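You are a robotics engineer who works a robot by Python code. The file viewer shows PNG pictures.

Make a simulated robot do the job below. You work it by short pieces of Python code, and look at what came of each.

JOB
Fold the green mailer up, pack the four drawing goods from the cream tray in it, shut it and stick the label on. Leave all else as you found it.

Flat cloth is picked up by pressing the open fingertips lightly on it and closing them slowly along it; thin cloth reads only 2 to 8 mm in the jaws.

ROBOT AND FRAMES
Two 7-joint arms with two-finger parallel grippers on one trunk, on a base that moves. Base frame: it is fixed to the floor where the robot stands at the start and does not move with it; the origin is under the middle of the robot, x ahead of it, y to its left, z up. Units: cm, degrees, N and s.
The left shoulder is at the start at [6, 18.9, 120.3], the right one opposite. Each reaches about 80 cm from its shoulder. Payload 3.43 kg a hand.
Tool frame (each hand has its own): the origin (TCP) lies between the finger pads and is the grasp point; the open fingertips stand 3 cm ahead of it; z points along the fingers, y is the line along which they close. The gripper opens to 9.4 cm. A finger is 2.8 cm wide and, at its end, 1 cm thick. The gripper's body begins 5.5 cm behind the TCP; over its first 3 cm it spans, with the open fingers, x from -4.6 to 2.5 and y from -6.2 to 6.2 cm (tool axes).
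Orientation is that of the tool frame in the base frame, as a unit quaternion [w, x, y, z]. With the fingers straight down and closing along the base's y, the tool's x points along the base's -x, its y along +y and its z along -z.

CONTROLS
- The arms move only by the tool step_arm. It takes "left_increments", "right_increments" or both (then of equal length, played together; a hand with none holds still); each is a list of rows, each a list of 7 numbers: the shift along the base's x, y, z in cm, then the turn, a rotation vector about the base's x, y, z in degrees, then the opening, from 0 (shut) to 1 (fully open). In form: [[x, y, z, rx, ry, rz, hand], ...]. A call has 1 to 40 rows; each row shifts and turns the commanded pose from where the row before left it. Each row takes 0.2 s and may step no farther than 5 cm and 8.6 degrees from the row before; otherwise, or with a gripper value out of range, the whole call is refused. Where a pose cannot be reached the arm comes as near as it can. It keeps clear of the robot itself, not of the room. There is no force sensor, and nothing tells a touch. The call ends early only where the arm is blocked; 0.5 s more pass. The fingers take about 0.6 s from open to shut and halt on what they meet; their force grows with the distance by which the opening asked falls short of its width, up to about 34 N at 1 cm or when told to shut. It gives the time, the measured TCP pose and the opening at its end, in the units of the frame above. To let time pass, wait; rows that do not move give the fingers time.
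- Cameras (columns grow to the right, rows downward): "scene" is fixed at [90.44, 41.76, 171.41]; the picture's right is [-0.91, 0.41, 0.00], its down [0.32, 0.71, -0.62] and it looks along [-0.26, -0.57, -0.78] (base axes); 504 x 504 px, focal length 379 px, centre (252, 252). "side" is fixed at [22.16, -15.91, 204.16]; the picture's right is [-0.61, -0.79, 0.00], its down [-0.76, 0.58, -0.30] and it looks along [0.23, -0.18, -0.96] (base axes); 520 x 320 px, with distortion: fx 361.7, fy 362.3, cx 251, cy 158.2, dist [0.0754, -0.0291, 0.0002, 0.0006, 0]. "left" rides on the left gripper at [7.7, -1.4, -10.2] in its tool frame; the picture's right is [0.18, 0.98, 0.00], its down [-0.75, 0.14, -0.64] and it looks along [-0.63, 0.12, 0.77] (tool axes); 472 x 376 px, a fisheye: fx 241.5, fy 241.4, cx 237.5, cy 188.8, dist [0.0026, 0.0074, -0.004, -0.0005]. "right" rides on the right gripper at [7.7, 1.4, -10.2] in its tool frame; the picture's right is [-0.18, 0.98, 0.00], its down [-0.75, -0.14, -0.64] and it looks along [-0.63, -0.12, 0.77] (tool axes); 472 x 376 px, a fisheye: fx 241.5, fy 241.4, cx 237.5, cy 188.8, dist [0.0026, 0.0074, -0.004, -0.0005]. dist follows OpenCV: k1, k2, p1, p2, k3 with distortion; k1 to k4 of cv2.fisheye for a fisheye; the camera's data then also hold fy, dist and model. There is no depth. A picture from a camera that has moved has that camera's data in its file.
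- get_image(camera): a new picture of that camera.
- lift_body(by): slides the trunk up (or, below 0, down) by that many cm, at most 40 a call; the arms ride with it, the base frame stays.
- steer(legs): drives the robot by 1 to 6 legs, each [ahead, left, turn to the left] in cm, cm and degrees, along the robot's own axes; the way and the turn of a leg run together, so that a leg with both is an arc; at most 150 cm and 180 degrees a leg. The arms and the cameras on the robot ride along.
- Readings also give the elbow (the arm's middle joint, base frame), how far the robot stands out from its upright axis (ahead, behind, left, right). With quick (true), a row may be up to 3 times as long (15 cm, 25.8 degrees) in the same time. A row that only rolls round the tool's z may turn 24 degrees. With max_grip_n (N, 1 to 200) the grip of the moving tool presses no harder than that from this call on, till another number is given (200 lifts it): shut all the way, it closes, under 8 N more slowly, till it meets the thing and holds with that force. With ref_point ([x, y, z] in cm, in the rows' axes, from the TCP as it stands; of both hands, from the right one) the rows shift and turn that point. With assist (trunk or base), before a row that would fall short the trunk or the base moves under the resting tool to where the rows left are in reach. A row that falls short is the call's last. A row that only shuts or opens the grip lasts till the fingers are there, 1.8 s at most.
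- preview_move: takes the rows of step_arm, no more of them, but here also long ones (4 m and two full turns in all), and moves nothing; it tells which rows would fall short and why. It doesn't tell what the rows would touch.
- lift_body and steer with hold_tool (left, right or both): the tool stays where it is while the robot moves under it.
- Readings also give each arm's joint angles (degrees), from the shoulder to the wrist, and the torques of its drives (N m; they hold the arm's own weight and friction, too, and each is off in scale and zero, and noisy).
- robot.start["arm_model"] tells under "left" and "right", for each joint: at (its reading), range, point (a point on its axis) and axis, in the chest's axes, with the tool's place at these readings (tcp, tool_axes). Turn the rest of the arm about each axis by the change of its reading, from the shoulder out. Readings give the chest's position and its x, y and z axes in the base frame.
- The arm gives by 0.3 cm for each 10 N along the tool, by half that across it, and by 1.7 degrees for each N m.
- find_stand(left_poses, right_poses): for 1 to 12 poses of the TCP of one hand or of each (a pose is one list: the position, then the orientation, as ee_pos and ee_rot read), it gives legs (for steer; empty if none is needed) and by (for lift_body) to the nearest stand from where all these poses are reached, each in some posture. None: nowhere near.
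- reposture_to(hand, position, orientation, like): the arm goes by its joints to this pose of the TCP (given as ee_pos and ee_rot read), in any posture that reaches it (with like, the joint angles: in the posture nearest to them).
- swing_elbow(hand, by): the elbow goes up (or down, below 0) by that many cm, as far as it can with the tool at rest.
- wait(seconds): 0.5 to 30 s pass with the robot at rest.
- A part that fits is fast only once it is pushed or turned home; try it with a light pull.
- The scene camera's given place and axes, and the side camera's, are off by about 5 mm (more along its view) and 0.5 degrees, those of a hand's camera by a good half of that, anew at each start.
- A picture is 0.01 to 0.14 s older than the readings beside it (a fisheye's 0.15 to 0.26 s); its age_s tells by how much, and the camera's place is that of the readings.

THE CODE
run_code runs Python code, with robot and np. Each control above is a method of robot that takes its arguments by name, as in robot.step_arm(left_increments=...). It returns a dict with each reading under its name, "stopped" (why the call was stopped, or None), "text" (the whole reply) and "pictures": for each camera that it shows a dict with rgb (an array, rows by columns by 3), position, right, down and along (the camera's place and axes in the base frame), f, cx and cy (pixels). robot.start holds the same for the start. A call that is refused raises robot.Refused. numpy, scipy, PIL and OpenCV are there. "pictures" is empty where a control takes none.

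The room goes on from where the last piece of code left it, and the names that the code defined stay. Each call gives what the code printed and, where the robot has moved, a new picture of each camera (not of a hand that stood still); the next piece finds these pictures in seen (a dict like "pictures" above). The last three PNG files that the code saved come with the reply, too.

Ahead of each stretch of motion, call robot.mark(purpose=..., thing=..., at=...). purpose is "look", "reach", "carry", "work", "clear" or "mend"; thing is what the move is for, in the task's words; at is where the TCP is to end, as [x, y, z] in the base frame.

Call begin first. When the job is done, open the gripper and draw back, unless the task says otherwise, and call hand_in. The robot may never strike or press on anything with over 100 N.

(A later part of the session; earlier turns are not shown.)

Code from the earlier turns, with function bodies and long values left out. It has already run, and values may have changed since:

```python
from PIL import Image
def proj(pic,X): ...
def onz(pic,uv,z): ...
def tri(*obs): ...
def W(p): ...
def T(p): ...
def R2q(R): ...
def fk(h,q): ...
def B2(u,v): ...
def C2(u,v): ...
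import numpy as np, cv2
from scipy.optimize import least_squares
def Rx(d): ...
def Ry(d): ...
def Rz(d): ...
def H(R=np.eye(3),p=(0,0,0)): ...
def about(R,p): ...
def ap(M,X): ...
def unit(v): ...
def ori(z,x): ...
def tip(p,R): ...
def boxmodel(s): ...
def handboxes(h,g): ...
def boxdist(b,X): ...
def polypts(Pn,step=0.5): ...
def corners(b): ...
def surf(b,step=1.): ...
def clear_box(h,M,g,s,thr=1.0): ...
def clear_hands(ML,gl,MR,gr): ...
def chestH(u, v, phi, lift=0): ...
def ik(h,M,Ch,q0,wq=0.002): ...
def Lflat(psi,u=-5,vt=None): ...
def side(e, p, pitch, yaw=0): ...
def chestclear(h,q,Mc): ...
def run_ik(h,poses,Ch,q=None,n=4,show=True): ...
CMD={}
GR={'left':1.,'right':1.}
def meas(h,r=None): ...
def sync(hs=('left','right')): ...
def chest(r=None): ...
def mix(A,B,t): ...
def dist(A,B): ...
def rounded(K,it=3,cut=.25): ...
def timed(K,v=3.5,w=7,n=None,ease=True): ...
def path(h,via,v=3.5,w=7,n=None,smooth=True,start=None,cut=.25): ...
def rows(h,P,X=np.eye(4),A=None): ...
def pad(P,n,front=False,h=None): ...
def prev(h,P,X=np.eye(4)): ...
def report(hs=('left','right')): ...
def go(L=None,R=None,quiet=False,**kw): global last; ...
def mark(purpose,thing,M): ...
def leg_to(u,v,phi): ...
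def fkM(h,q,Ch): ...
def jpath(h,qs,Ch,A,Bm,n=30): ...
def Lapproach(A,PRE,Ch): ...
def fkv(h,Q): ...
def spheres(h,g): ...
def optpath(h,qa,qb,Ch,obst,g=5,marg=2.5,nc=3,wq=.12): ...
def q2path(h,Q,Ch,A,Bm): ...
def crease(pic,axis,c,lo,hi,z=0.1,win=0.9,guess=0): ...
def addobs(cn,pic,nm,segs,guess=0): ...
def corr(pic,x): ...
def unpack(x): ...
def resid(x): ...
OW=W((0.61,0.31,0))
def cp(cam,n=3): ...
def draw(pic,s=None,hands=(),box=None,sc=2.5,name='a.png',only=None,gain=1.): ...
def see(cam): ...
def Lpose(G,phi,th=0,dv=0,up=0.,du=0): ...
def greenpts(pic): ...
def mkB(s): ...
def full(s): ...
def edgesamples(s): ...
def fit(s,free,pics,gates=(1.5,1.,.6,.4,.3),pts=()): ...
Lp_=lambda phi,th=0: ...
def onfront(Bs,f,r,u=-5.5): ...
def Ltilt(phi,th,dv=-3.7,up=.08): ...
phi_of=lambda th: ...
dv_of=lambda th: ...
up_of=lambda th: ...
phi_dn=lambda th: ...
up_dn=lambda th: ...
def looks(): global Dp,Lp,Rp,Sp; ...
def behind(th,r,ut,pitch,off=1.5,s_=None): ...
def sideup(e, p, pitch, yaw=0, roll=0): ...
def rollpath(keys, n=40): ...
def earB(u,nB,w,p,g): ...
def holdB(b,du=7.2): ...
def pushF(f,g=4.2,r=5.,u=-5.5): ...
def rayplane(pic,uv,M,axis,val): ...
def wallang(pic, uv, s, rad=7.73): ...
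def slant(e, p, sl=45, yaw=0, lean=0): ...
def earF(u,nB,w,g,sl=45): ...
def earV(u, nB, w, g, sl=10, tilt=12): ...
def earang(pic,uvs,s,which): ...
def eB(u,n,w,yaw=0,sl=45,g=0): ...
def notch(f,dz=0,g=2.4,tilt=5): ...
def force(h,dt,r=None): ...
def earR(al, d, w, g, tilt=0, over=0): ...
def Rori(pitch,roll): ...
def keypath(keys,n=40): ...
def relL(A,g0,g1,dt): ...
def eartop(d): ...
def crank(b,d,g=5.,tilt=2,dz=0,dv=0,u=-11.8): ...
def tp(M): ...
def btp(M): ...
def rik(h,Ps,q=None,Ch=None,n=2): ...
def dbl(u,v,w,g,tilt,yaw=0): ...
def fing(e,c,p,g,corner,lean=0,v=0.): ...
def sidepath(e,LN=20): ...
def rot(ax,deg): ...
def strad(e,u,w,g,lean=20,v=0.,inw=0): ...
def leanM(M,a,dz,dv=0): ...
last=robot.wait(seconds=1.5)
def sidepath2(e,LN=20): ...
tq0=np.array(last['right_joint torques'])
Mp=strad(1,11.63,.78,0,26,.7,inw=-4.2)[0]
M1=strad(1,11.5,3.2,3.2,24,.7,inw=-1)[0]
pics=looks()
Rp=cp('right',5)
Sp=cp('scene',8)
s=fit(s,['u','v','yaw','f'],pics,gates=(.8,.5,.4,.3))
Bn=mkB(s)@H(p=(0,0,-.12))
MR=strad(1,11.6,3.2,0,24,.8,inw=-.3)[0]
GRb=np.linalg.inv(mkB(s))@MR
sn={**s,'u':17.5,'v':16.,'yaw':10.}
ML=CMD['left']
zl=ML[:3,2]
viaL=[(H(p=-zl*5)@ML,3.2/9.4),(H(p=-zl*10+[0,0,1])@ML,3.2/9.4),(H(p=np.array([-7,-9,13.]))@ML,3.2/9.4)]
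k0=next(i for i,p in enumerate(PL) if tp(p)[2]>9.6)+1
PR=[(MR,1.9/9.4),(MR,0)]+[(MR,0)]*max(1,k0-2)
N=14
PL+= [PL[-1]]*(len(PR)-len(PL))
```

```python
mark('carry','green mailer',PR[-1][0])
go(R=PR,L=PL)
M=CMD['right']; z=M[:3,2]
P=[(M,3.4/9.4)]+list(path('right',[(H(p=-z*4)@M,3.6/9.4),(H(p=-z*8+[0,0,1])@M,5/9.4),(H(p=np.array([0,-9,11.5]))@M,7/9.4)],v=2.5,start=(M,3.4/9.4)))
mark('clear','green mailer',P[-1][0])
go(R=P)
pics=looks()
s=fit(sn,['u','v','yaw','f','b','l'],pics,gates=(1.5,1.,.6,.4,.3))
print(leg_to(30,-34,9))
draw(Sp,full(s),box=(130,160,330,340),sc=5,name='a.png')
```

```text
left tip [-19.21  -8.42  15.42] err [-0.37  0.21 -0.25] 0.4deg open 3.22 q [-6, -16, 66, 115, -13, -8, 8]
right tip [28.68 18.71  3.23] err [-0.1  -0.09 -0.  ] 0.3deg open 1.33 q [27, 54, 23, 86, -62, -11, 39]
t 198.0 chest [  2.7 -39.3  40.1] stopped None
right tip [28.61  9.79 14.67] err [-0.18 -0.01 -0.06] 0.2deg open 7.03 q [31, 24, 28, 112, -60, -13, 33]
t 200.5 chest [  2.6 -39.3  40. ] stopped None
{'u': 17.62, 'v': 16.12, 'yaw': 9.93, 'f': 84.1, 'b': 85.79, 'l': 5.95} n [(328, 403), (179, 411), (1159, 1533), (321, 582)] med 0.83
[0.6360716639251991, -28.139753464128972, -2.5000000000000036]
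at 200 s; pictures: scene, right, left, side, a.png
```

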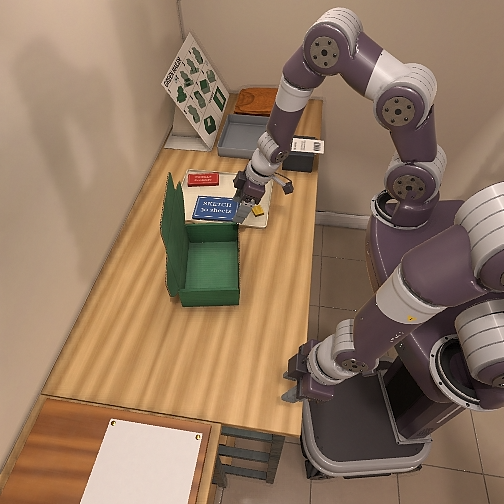

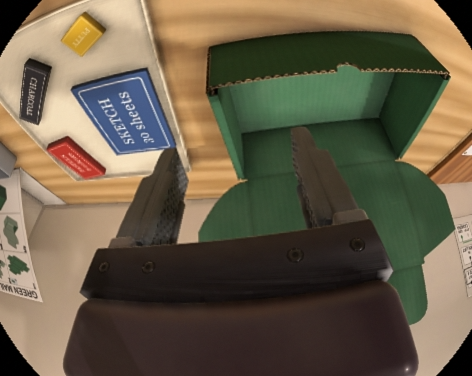

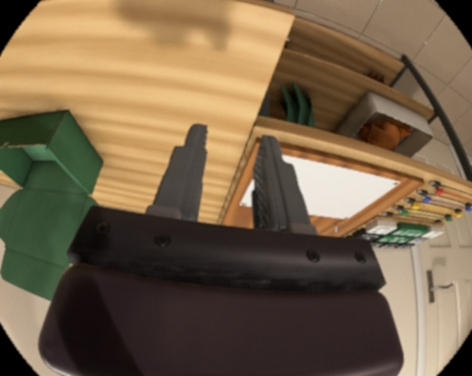

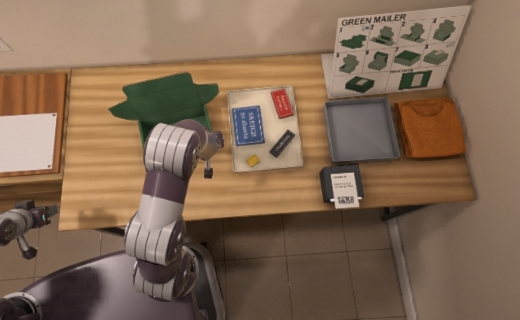

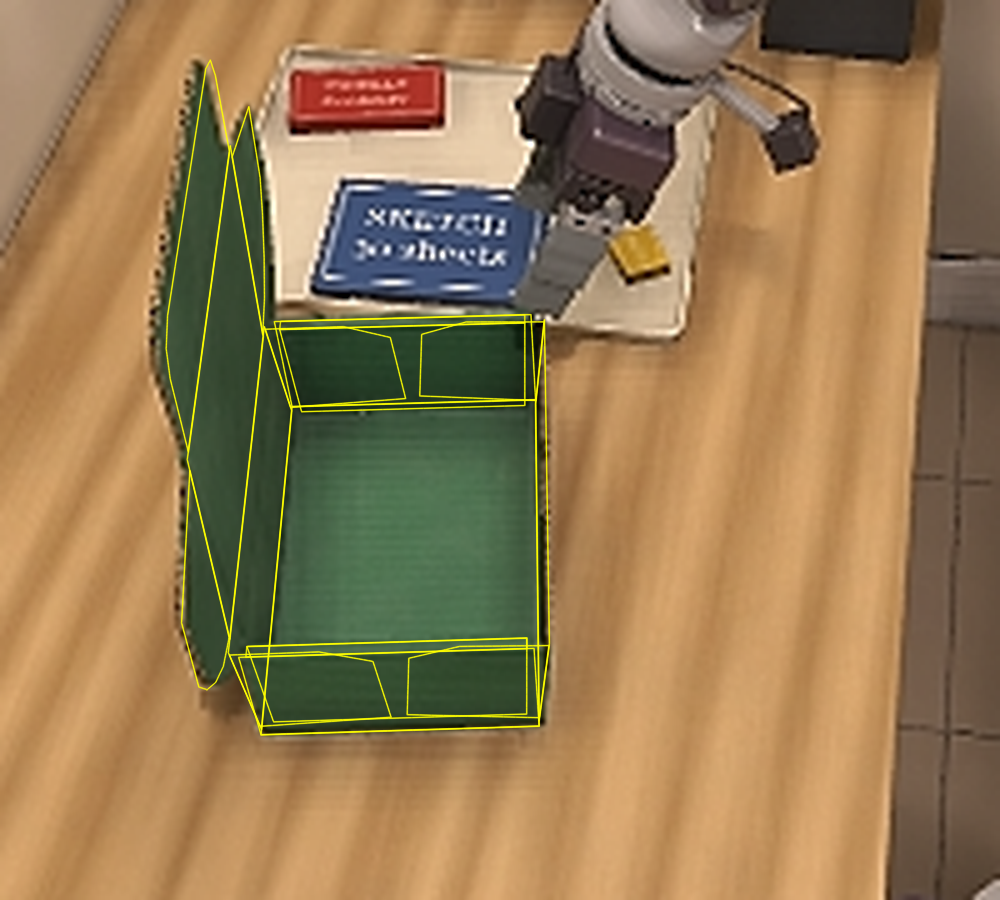

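```python
Rp=cp('right',6); Sp=cp('scene',6); Dp=cp('side',6); R0p,S0p,D0p=Rp,Sp,Dp
draw(Rp,None,box=(0,0,200,200),sc=6,name='a.png')
draw(Sp,None,box=(165,160,285,240),sc=10,name='b.png')
draw(Dp,None,box=(220,78,315,178),sc=11,name='c.png')
```

```text
at 200 s; pictures: a.png, b.png, c.png
```

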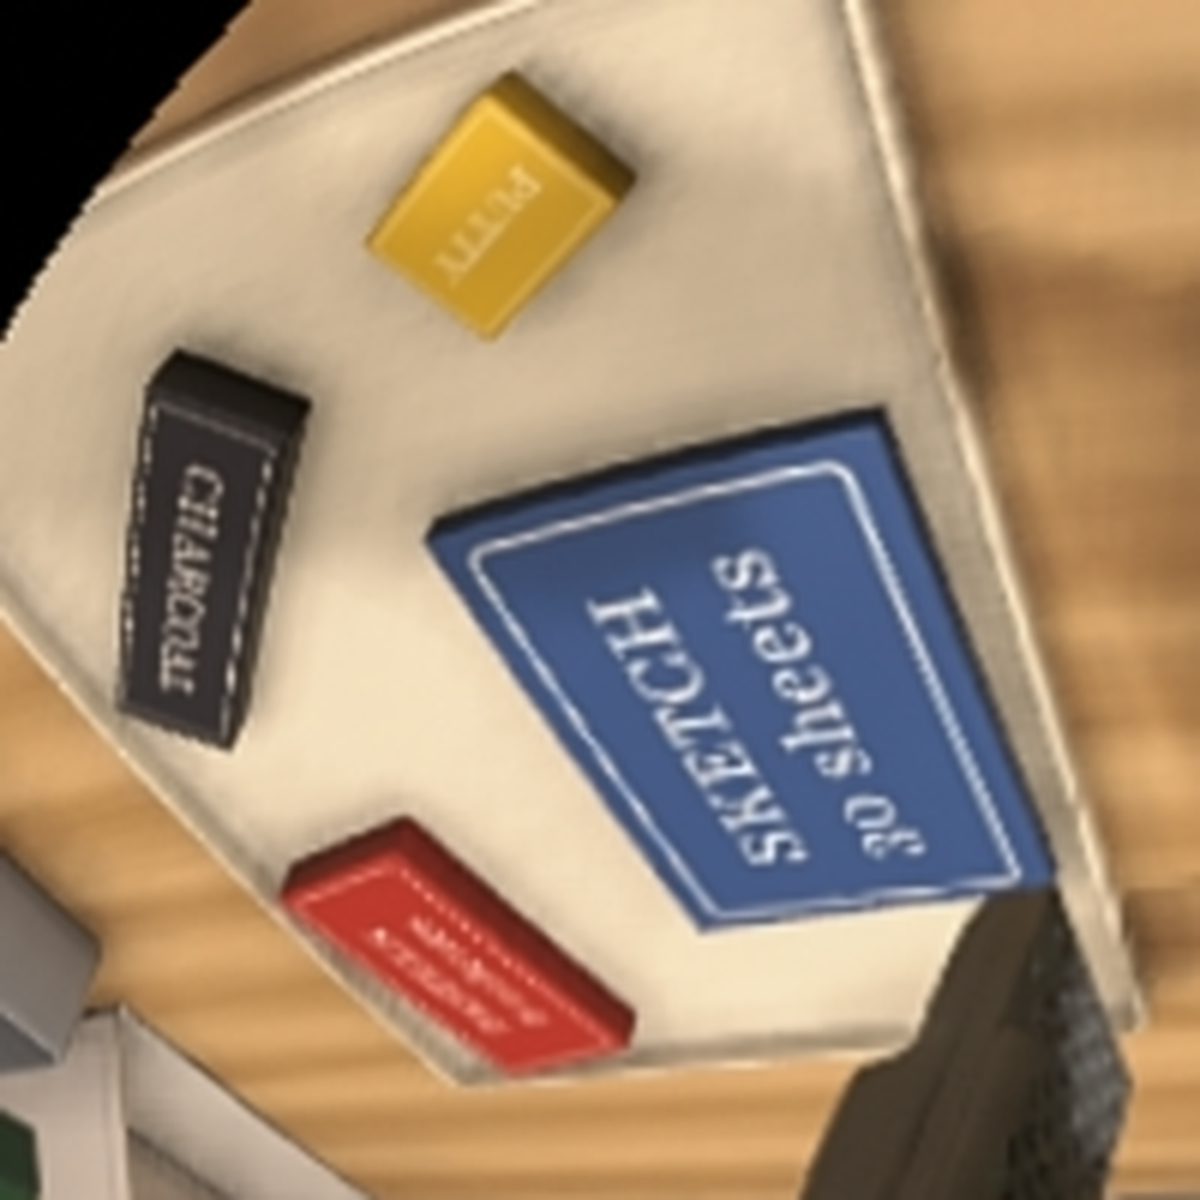

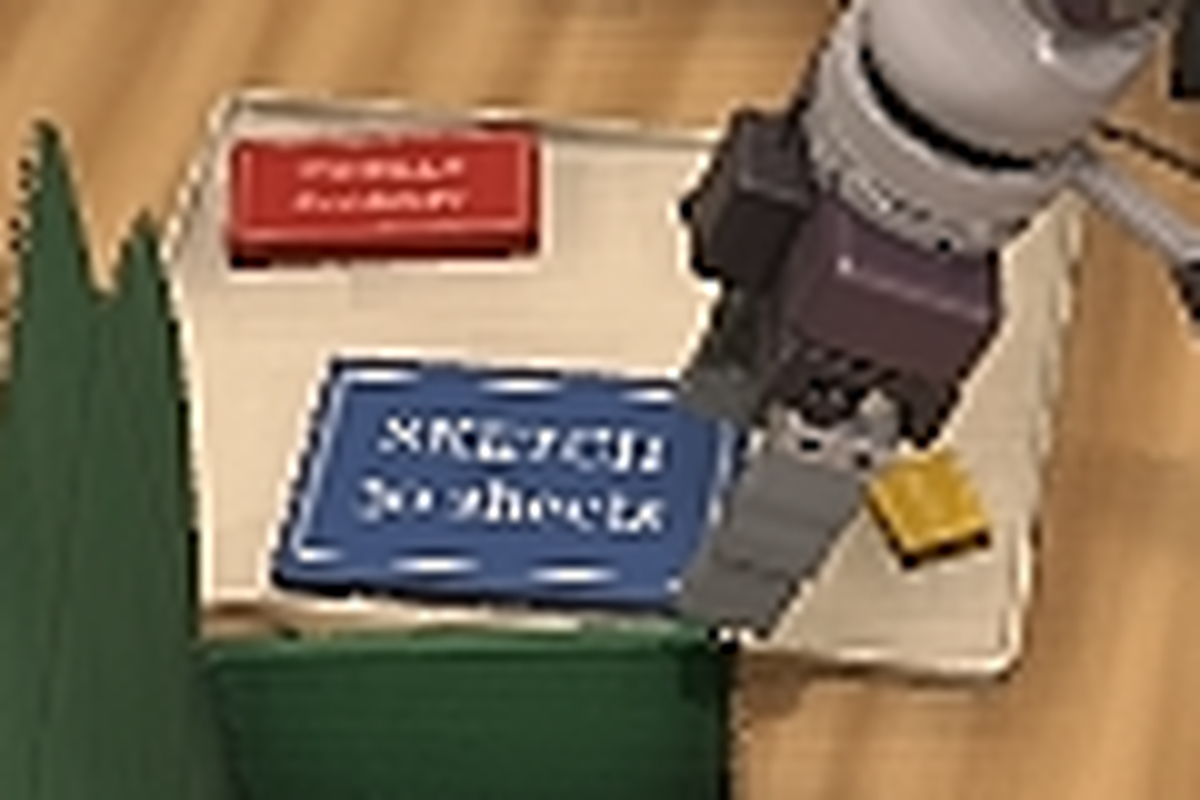

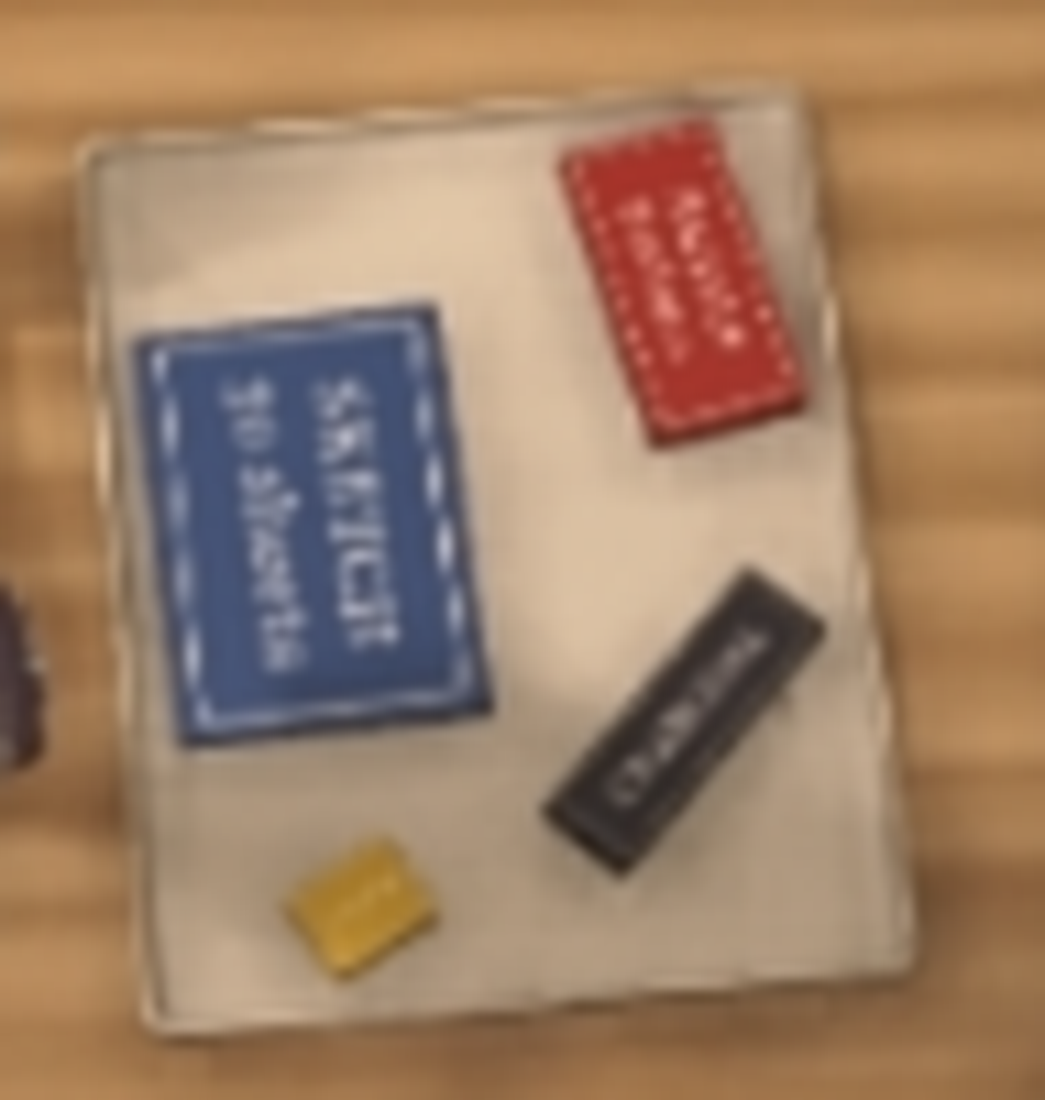

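```python
mark('reach','drawing goods on the cream tray',H(p=(28,5,0))@CMD['right'])
last=robot.steer(legs=[[float(x) for x in leg_to(30,-34,9)]]); print(last['stopped']); sync(); report()
print(last['robot x, y, heading'],chest().round(2))
Rp=cp('right',6); R1p=Rp; Sp=cp('scene',6); Dp=cp('side',6); Lp=cp('left',3)
draw(Rp,None,sc=3,name='a.png')
draw(Sp,None,box=(165,160,285,240),sc=10,name='b.png')
```

```text
None
left tip [10.22 -1.71 15.42] err [0. 0. 0.] 0.0deg open 3.22 q [-6, -16, 66, 115, -13, -8, 8]
right tip [58.68 14.22 14.6 ] err [0. 0. 0.] 0.0deg open 7.03 q [31, 24, 28, 112, -60, -13, 33]
t 202.9 chest [ 30.5 -33.8  40. ] stopped None
[25.37, -7.28, -23.9] [[ -0.16  -0.99   0.    30.48]
 [  0.99  -0.16   0.   -33.79]
 [ -0.     0.     1.    40.03]
 [  0.     0.     0.     1.  ]]
at 203 s; pictures: scene, right, left, side, a.png, b.png
```

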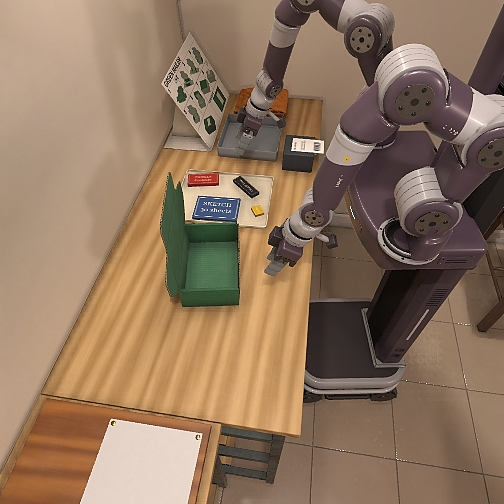

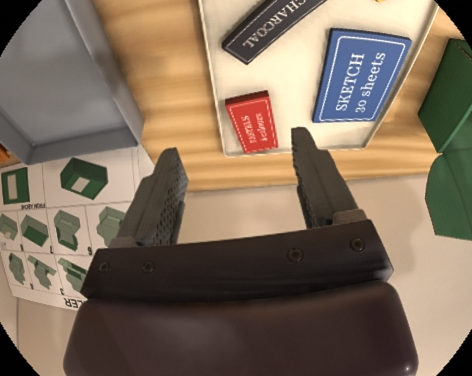

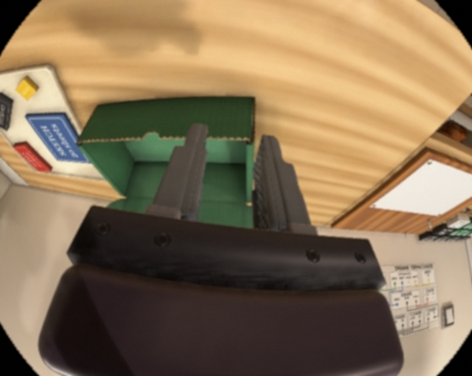

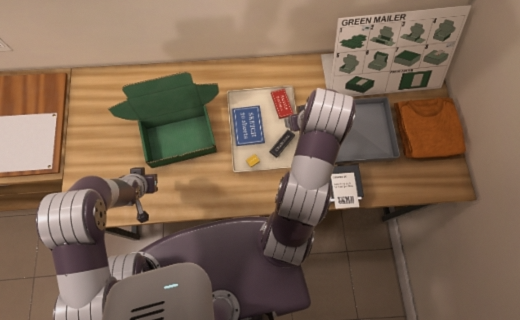

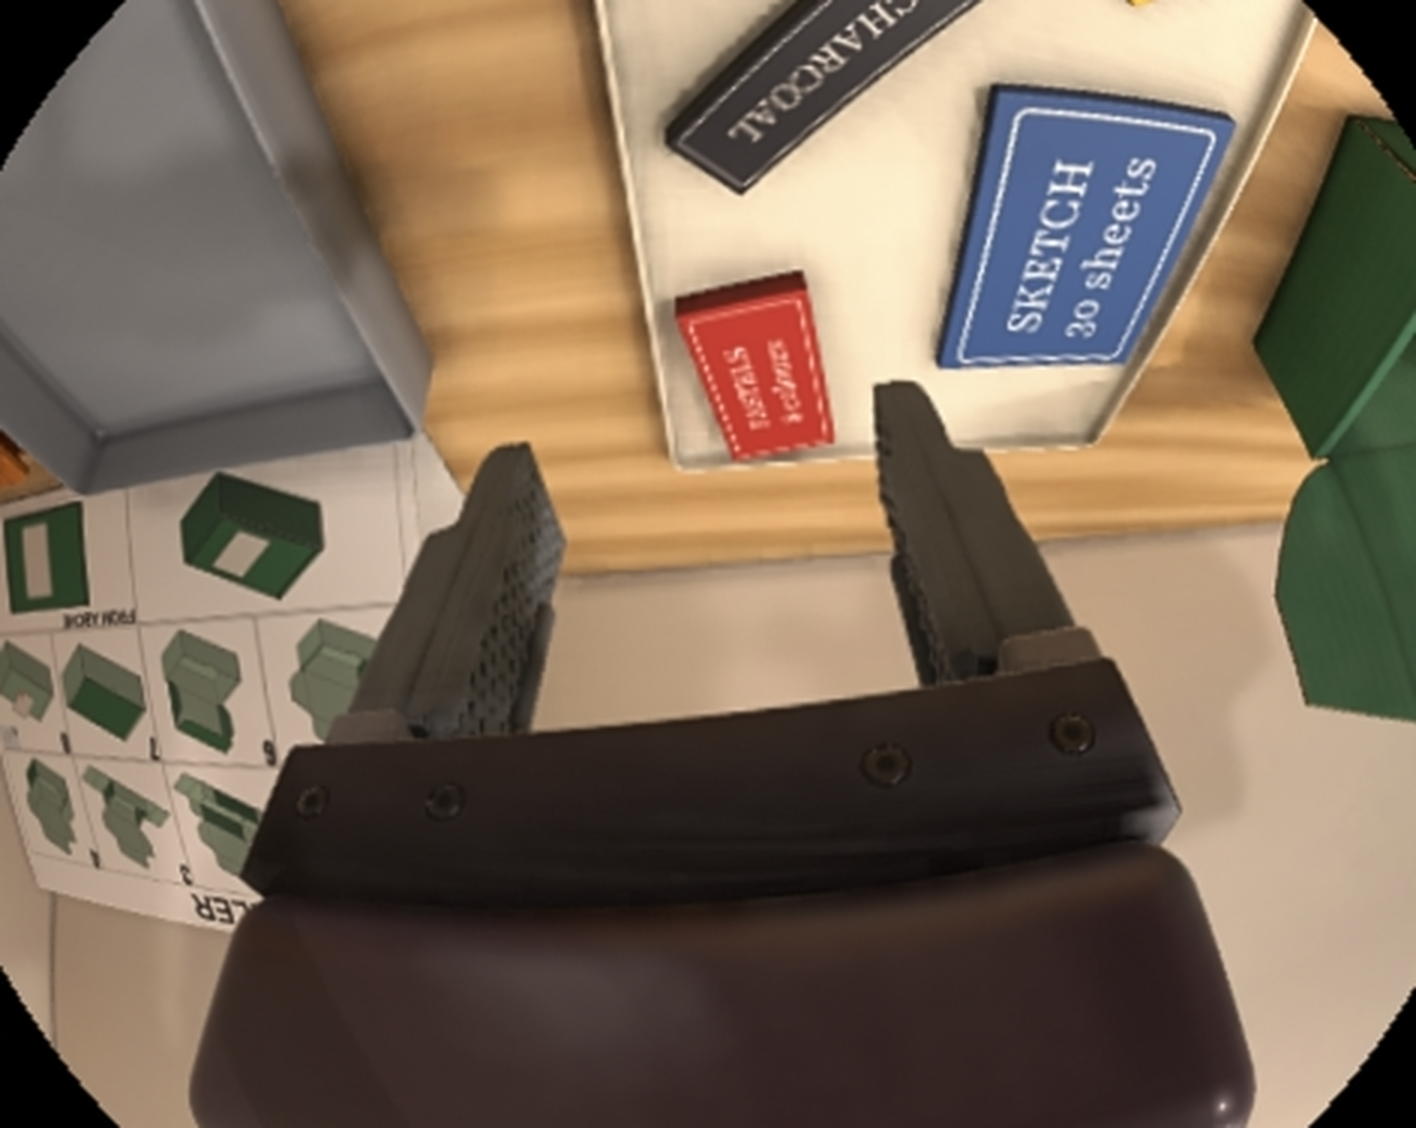

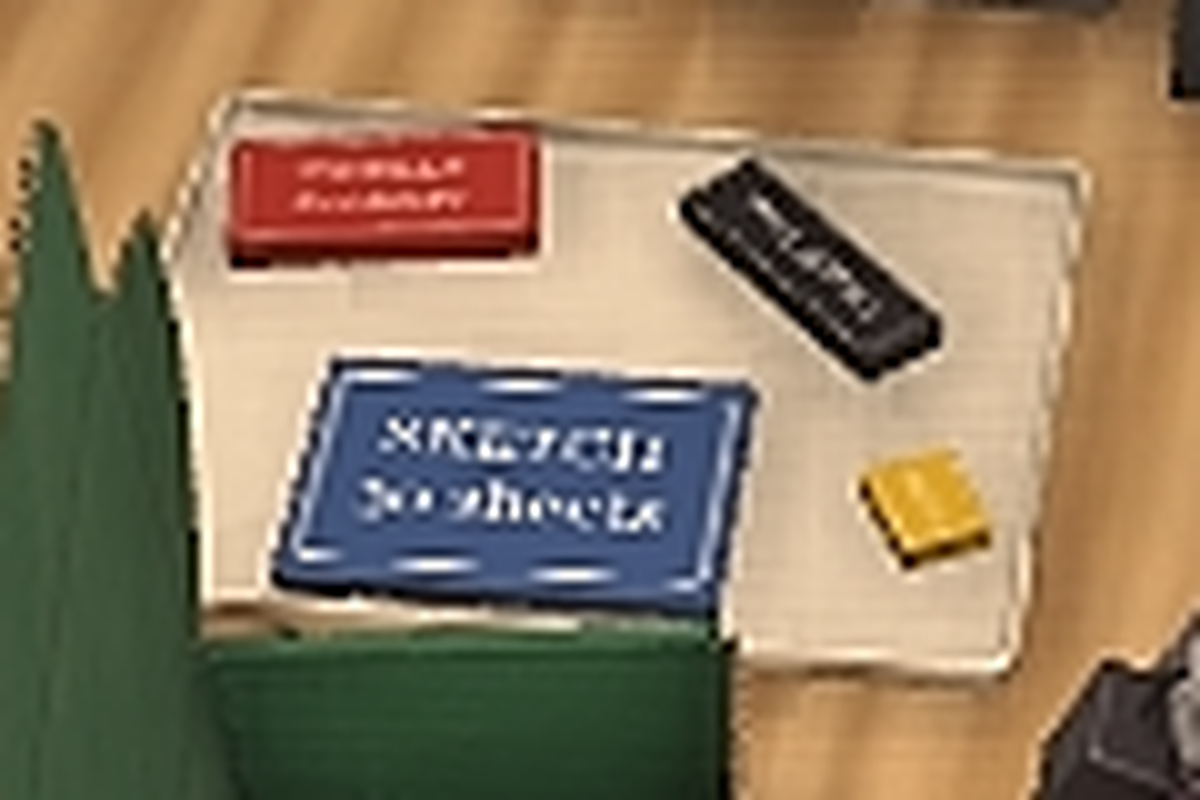

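```python
def cub(x):
    u,v,yaw,L_,W_,w0,h=x
    return np.array([[*(np.array([u,v])+Rz(yaw)[:2,:2]@[a*L_/2,b*W_/2]),w0+t*h] for t in (0,1) for a in (-1,1) for b in (-1,1)])
def px(pts,sc,o=(0,0)): return [(t,np.array([x/sc+o[0]-.5,y/sc+o[1]-.5])) for t,x,y in pts]
def fitcub(x0,obs,w0=None):
    x=np.array(x0,float)
    for it in range(2):
        C=cub(x); A=[]
        for p,pts,wt in obs:
            uv=proj(p,W(C))
            for t,q in pts:
                j=4*t+np.argmin(np.linalg.norm(uv[4*t:4*t+4]-q,axis=1)); A.append((p,j,q,wt))
        f=lambda x:np.concatenate([(proj(p,W(cub(x)[j:j+1]))[0]-q)*wt for p,j,q,wt in A]+[[0 if w0 is None else (x[5]-w0)*50]])
        r=least_squares(f,x,loss='soft_l1'); x=r.x
    print(x.round(2),'rms',np.sqrt(np.mean(r.fun**2)).round(2)); return x
so,do=(165,160),(220,78)
obs={'pad':[(R0p,px([(1,427,543),(1,880,425),(1,702,932),(0,437,523),(0,885,406)],6),1),(R1p,px([(1,1000,93),(0,992,85),(1,1235,125),(0,1226,115),(1,947,367),(0,938,360),(1,1123,364)],3),1),(Sp,px([(1,333,357),(1,757,387)],10,so),.7),(D0p,px([(1,137,338),(1,436,303),(1,493,708),(1,182,745)],11,do),.7)],
'red':[(R0p,px([(0,293,868),(0,405,815),(1,282,893),(1,398,843),(1,625,1042),(0,635,1017),(1,513,1075)],6),1),(R1p,px([(0,677,297),(0,802,271),(1,678,317),(1,806,290),(1,737,459),(1,834,443)],3),1),(Sp,px([(1,233,140),(1,535,128),(0,228,270),(0,540,255)],10,so),.7),(D0p,px([(1,560,155),(1,713,117),(1,808,402),(1,653,443)],11,do),.7)],
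'char':[(R0p,px([(0,178,350),(0,312,402),(1,147,385),(1,118,707),(1,218,748)],6),1),(R1p,px([(1,668,147),(1,742,194),(0,666,130)],3),1),(Sp,px([(1,750,155),(0,872,385),(0,945,342)],10,so),.7),(D0p,px([(1,750,565),(1,828,628),(0,622,880),(0,540,812)],11,do),.7)],
'putty':[(R0p,px([(0,510,70),(0,635,177),(1,487,92),(1,615,200),(1,366,243),(1,490,340)],6),1),(Sp,px([(1,945,448),(0,908,570),(0,992,545)],10,so),.7),(D0p,px([(1,385,835),(1,440,912),(0,343,982),(0,282,905)],11,do),.7)]}
ini={'pad':[42.5,19.5,92,14.8,10.5,.3,1],'red':[55.5,27,100,11,5.5,.3,1.8],'char':[54,12,42,11,3.5,.3,1.6],'putty':[42.5,6,25,4.2,3.2,.3,1.2]}
G={}
for k in obs: print(k,end=' '); G[k]=fitcub(ini[k],obs[k])
im=Image.fromarray(R1p['rgb']).resize((472*3,376*3),Image.LANCZOS); im=np.array(im)
for k in G:
    uv=(proj(R1p,W(cub(G[k])))+.5)*3-.5
    for i in range(8):
        for j in (1,2,4):
            if not i&j: cv2.line(im,tuple((uv[i]*16).astype(int)),tuple((uv[i|j]*16).astype(int)),(0,255,0),1,cv2.LINE_AA,4)
Image.fromarray(im[:520,550:1400]).save('a.png')
# tray rim corners
for a,b,c in [((457,1086),(676,470),(233,92)),((1140,1027),(1098,443),None)]:
    print(T(tri((R0p,np.array(a)/6-.5),(R1p,np.array(b)/3-.5))[0]) if isinstance(tri((R0p,np.array(a)/6-.5),(R1p,np.array(b)/3-.5)),tuple) else T(tri((R0p,np.array(a)/6-.5),(R1p,np.array(b)/3-.5))))
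for q in [(82,140),(800,88),(915,975),(145,1035)]: print(T(onz(D0p,np.array(q)/11+do-.5,OW[2]+1.3)).round(1))
```

```text
pad [42.65 19.42 92.   14.62 10.32  0.56  0.64] rms 0.45
red [ 56.02  26.95 100.89  10.86   5.26   0.48   1.09] rms 0.4
char [54.37 11.28 45.81 10.78  3.27  0.5   1.15] rms 0.43
putty [43.24  5.72 29.53  3.89  3.03  0.58  0.91] rms 0.2
[60.78203107 33.76324986  1.22712873]
[36.23543072 33.20142266  1.55054445]
[36.  34.   1.3]
[60.7 33.9  1.3]
[60.7  2.1  1.3]
[35.9  2.2  1.3]
at 203 s; pictures: a.png
```

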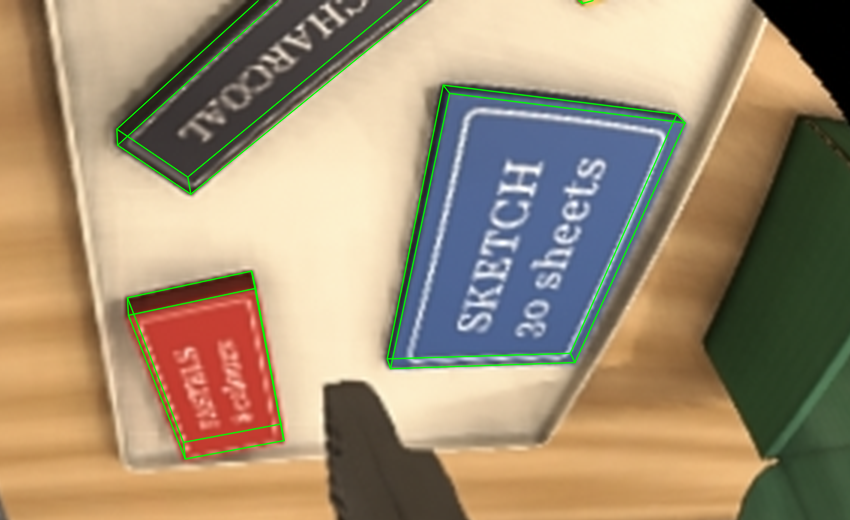

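```python
pics=[Sp,Dp,R0p,Lp]
s=fit({**s,'f':86,'b':88,'l':2},['u','v','yaw','f','b','l'],pics,gates=(1.,.6,.4,.3)); Bn=mkB(s)@H(p=(0,0,-.12))
FL=.33
def gp(c,ax,lean,w,off=(0,0)):
    xh=np.array([np.cos(np.radians(ax)),np.sin(np.radians(ax)),0]); a=np.radians(lean); up_=np.array([0,0,1.])
    R_=ori(-up_*np.cos(a)-xh*np.sin(a),xh*np.cos(a)-up_*np.sin(a)); yh=np.cross(up_,xh)
    return tip(np.array([c[0],c[1],w+1.4*np.sin(a)])+xh*off[0]+yh*off[1],R_)
LN=12
pick={'char':gp(G['char'],G['char'][2]-180,LN,FL+.15),'putty':gp(G['putty'],G['putty'][2]-90,LN,FL+.15),'red':gp(G['red'],G['red'][2]-180,LN,FL+.15,(-1,-.2))}
place={'char':Bn@gp((-5.7,1.3),-90,LN,.3+.2),'putty':Bn@gp((-.35,-2.4),-90,LN,.3+.2),'red':Bn@gp((4.8,1.3),-90,LN,.3+.2,(-1,0))}
for k in pick:
    print(k,tp(pick[k]),tp(place[k]),clear_box('right',place[k],6,full(s),1.5))
    r_=rik('right',[pick[k],place[k]],q=np.array([10,40,40,80,0,25,0.]))
up=lambda M,d:H(p=(0,0,d))@M
P=path('right',[(up(pick['char'],7),5.6/9.4),(up(pick['char'],3),5.2/9.4)],v=2.5,w=7)
r=prev('right',list(P)+list(path('right',[pick['char'],up(pick['char'],11),up(place['char'],11),place['char']],start=P[-1],v=4.5,w=8)))
```

```text
{'u': 17.69, 'v': 16.15, 'yaw': 10.07, 'f': 84.13, 'b': 86.26, 'l': 5.27} n [(337, 416), (317, 579), (1154, 1530), (633, 830)] med 0.82
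char [54.37 11.28  0.77] [11.85 16.43  0.79] [('f+', 'base', 0.4), ('f-', 'base', 0.4), ('F+', 'efL', 1.3), ('body', 'efL', 1.0), ('F+', 'ebL', 1.3), ('body', 'oL', 0.7), ('F+', 'rL', 1.0), ('body', 'rL', 0.7), ('f+', 'iL', 1.5), ('F+', 'iL', 1.0), ('body', 'iL', 0.7), ('f+', 'table', 0.5), ('f-', 'table', 0.5)]
   right 0 0.0 15.7 [14, 51, 25, 102, 47, -11, -8]
   right 1 0.4 15.8 [-35, 84, -12, 71, 163, -27, -131]
putty [43.24  5.72  0.77] [17.76 13.72  0.79] [('f+', 'base', 0.4), ('f-', 'base', 0.4), ('f+', 'table', 0.5), ('f-', 'table', 0.5)]
   right 0 0.0 9.8 [3, 33, 54, 96, -19, -15, -5]
   right 1 0.0 16.8 [-32, 70, 3, 84, 155, -15, -125]
red [55.63 27.9   0.77] [22.01 19.25  0.79] [('f+', 'base', 0.4), ('f-', 'base', 0.4), ('body', 'efR', 1.5), ('body', 'oR', 1.1), ('body', 'rR', 0.7), ('body', 'iR', 0.7), ('f+', 'table', 0.5), ('f-', 'table', 0.5)]
   right 0 0.0 19.5 [19, 63, 28, 52, 9, 26, -29]
   right 1 0.0 17.1 [-24, 58, 34, 54, -12, 23, 33]
right 24 every row is in reach
at 203 s; pictures: scene, side
```

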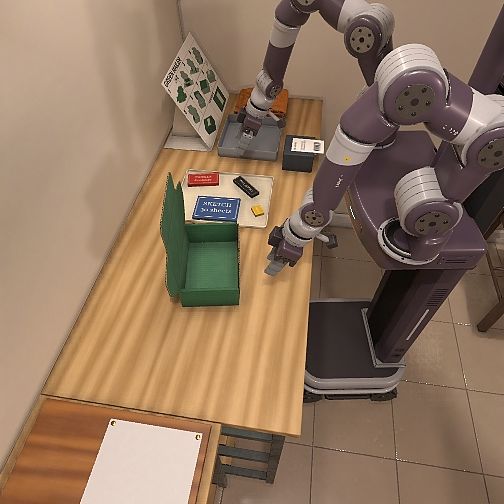

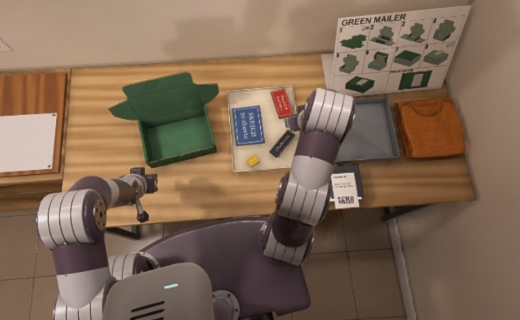

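```python
print([clear_hands(meas('left'),3.2,up(place['char'],d),3.4) for d in (0,5,11)])
def ovl(pic,keys,name,hand=None,sc=2.5,box=None):
    draw(pic,None,hands=hand or (),sc=sc,name=name,box=box); im=np.array(Image.open(name)); b=np.array((box or (0,0))[:2])
    for k in keys:
        C=cub(G[k]) if isinstance(k,str) else k
        for i in range(8):
            for j in (1,2,4):
                if not i&j:
                    uv=(proj(pic,W(np.linspace(C[i],C[i|j],8)))+.5-b)*sc-.5; cv2.polylines(im,[(uv*16).astype(np.int32)],False,(0,255,0),1,cv2.LINE_AA,4)
    Image.fromarray(im).save(name)
mark('reach','charcoal box',pick['char'])
go(R=P)
Rp=cp('right',3); ovl(Rp,['char','pad','putty','red'],'a.png')
```

```text
[3.0, 3.4, 2.8]
right tip [54.4  11.31  3.78] err [0.02 0.04 0.  ] 0.3deg open 5.2 q [14, 13, 83, 61, -30, 16, 67]
t 205.3 chest [ 30.3 -33.7  40. ] stopped None
at 205 s; pictures: scene, right, side, a.png
```

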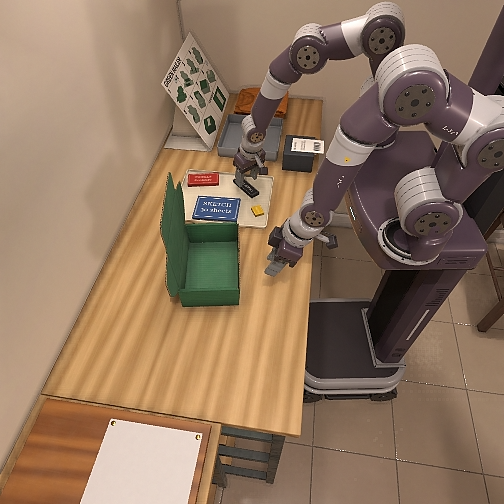

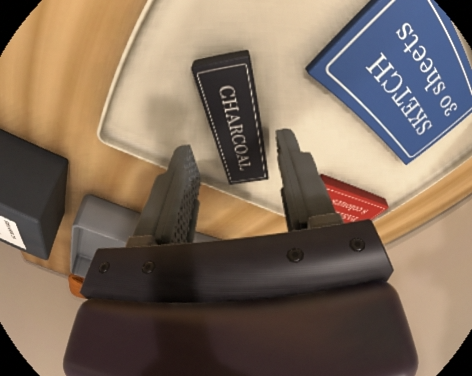

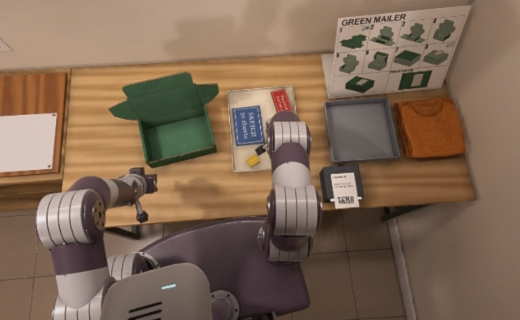

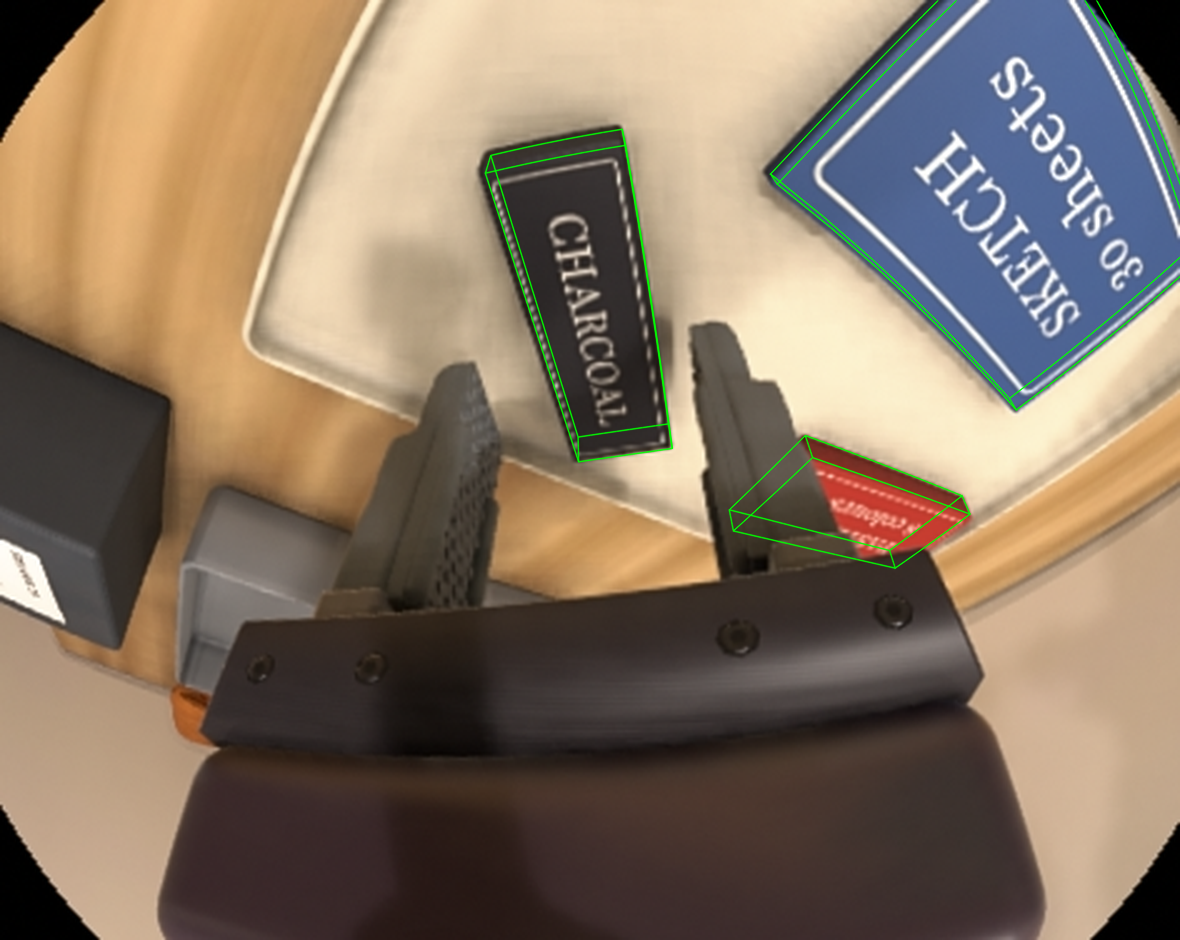

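```python
R2p=Rp
obs['char'].append((R2p,px([(0,486,153),(0,623,125),(1,479,172),(1,577,461),(1,672,449)],2.5),1.5))
obs['pad'].append((R2p,px([(0,765,170),(1,1017,412)],2.5),1.5))
for k in ('char','pad'): G[k]=fitcub(G[k],obs[k])
FL=min(.45,(G['char'][5]+G['pad'][5])/2); print(FL)
pick['char']=gp(G['char'],G['char'][2]-180,LN,FL+.1)
g=5.0/9.4
P=list(path('right',[(pick['char'],g)],v=1.2))+[(pick['char'],(G['char'][4]-.6)/9.4)]
go(R=P)
Rp=cp('right',2); draw(Rp,None,sc=2.2,name='a.png')
```

```text
[54.34 11.21 45.89 10.84  3.36  0.55  1.15] rms 0.54
[42.66 19.41 91.86 14.71 10.31  0.5   0.75] rms 0.62
0.45
right tip [54.2  11.29  0.88] err [-0.15  0.1   0.03] 0.3deg open 3.37 q [14, 19, 85, 54, -32, 14, 70]
t 207.0 chest [ 30.3 -33.7  40. ] stopped None
at 207 s; pictures: scene, right, side, a.png
```

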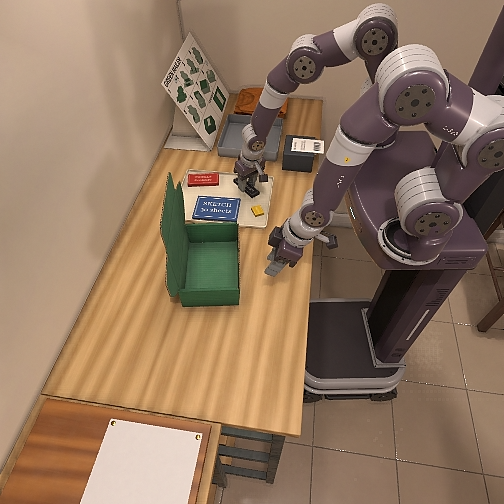

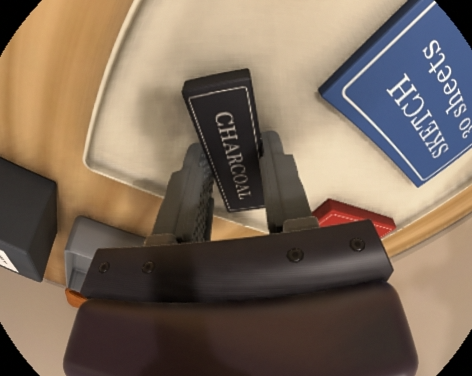

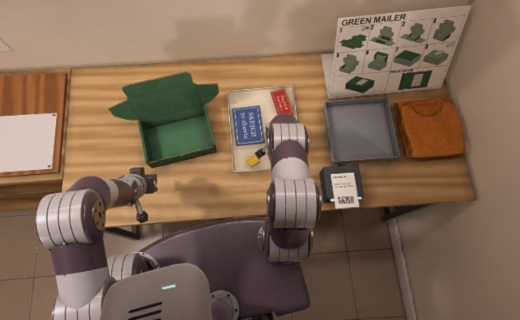

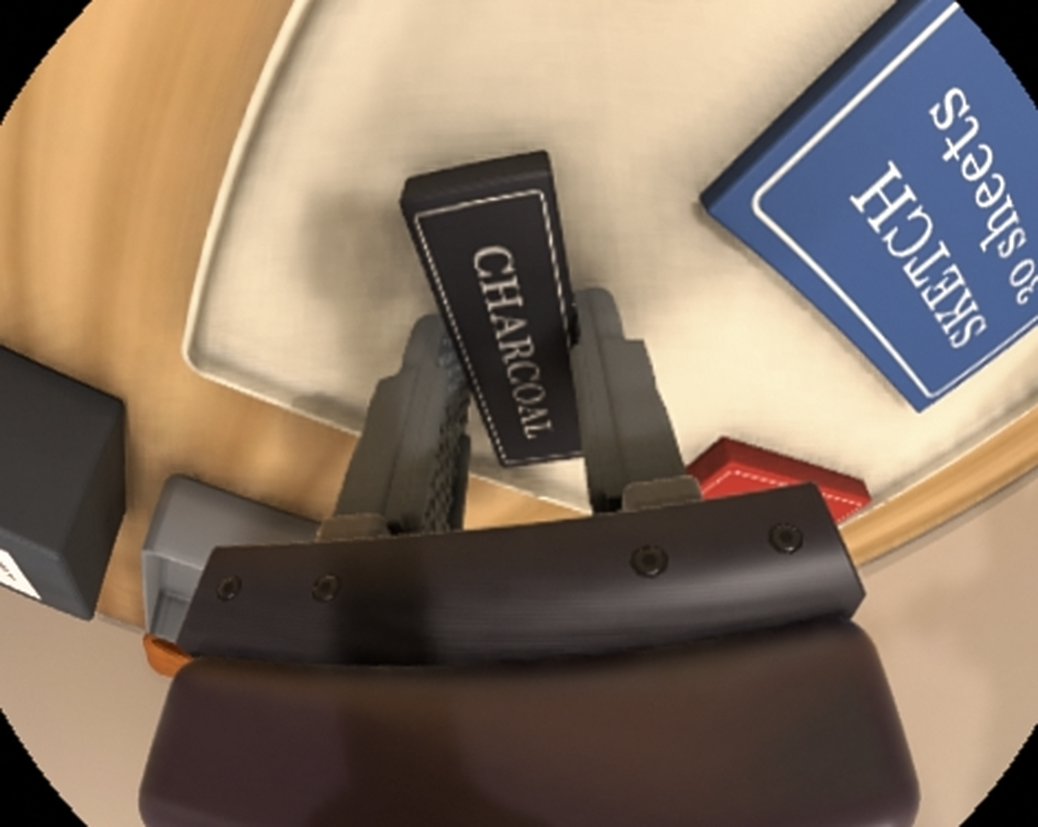

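```python
def carry(k,dz=2.,hi=11.):
    A=CMD['right']; Bq=place[k]; g=GR['right']
    mid=mix(up(A,hi),up(Bq,hi+.5),.5); mid=H(p=(1,-2.5,.5))@mid
    return path('right',[(up(A,hi*.6),g),(mix(up(A,hi),mid,.3),g),(mid,g),(up(Bq,hi),g),(up(Bq,dz),g)],v=4.2,w=7.5,cut=.3)
def itemclear(k,P):
    Gi=np.linalg.inv(CMD['right']); C=ap(Gi,cub(G[k])); out=[]
    for p in P:
        X=ap(np.linalg.inv(Bn)@p[0],C); out.append([X[:,0].min(),X[:,0].max(),X[:,1].min(),X[:,1].max(),X[:,2].min()])
    return np.round(out,1)
place['char']=Bn@gp((-5.7,1.3),-90,LN,.48)
P=carry('char'); print(itemclear('char',P)); print([clear_box('right',p[0],3.4,full(s),1.2) for p in P],min(clear_hands(meas('left'),3.2,p[0],3.4) for p in P))
r=prev('right',P)
```

```text
[[ 29.8  40.6 -15.8  -6.7   2.5]
 [ 29.2  39.9 -15.7  -6.6   6.4]
 [ 26.9  37.4 -15.5  -5.9   9.5]
 [ 23.5  33.5 -15.   -5.   11. ]
 [ 19.8  29.3 -14.5  -4.   11.8]
 [ 16.2  25.1 -13.9  -3.1  12.1]
 [ 12.6  20.9 -12.9  -1.8  12.1]
 [  9.2  16.6 -11.8  -0.5  12.1]
 [  5.7  12.5 -10.5   0.9  12. ]
 [  2.4   8.3  -9.    2.3  11.9]
 [ -0.9   4.2  -7.4   3.9  11.6]
 [ -4.1   0.2  -5.8   5.3  10.5]
 [ -6.7  -3.2  -4.5   6.4   8.3]
 [ -7.4  -4.   -4.1   6.7   4.5]
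 [ -7.4  -4.   -4.1   6.7   2.5]]
[[], [], [], [], [], [], [], [], [], [], [], [], [], [], []] 2.3
right 15 every row is in reach
at 207 s; pictures: scene, side
```

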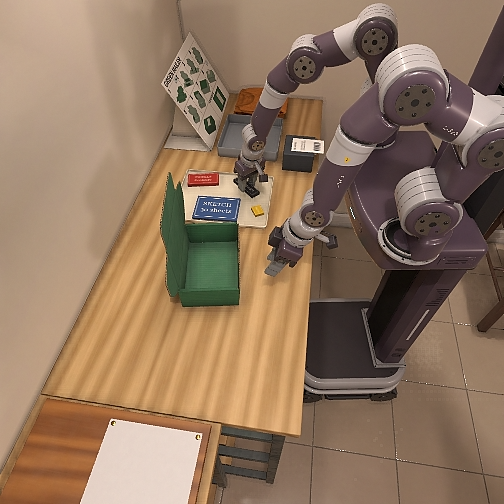

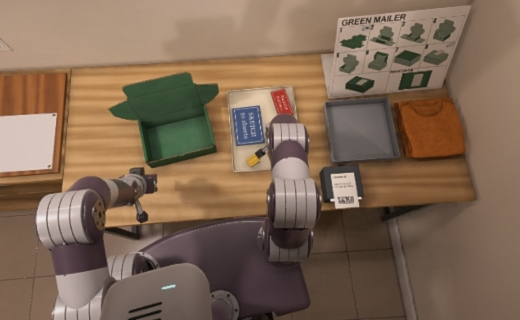

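```python
PL=list(path('left',[(H(p=(-5,-2,0))@CMD['left'],GR['left'])],n=6)); PL+=[PL[-1]]*(len(P)-len(PL))
mark('carry','charcoal box',place['char'])
go(R=P,L=PL)
Rp=cp('right',3); draw(Rp,full(s),sc=2.2,name='a.png',gain=1.6,only=['base','iL','iR','front','back'])
```

```text
left tip [ 5.14 -3.98 15.53] err [-0.08 -0.26  0.12] 0.2deg open 3.22 q [9, -10, 58, 123, -31, -14, 12]
right tip [11.63 16.37  2.78] err [-0.24 -0.06  0.  ] 0.4deg open 3.37 q [-35, 59, 41, 33, -12, 38, 43]
t 211.0 chest [ 30.1 -33.7  40. ] stopped None
at 211 s; pictures: scene, right, left, side, a.png
```

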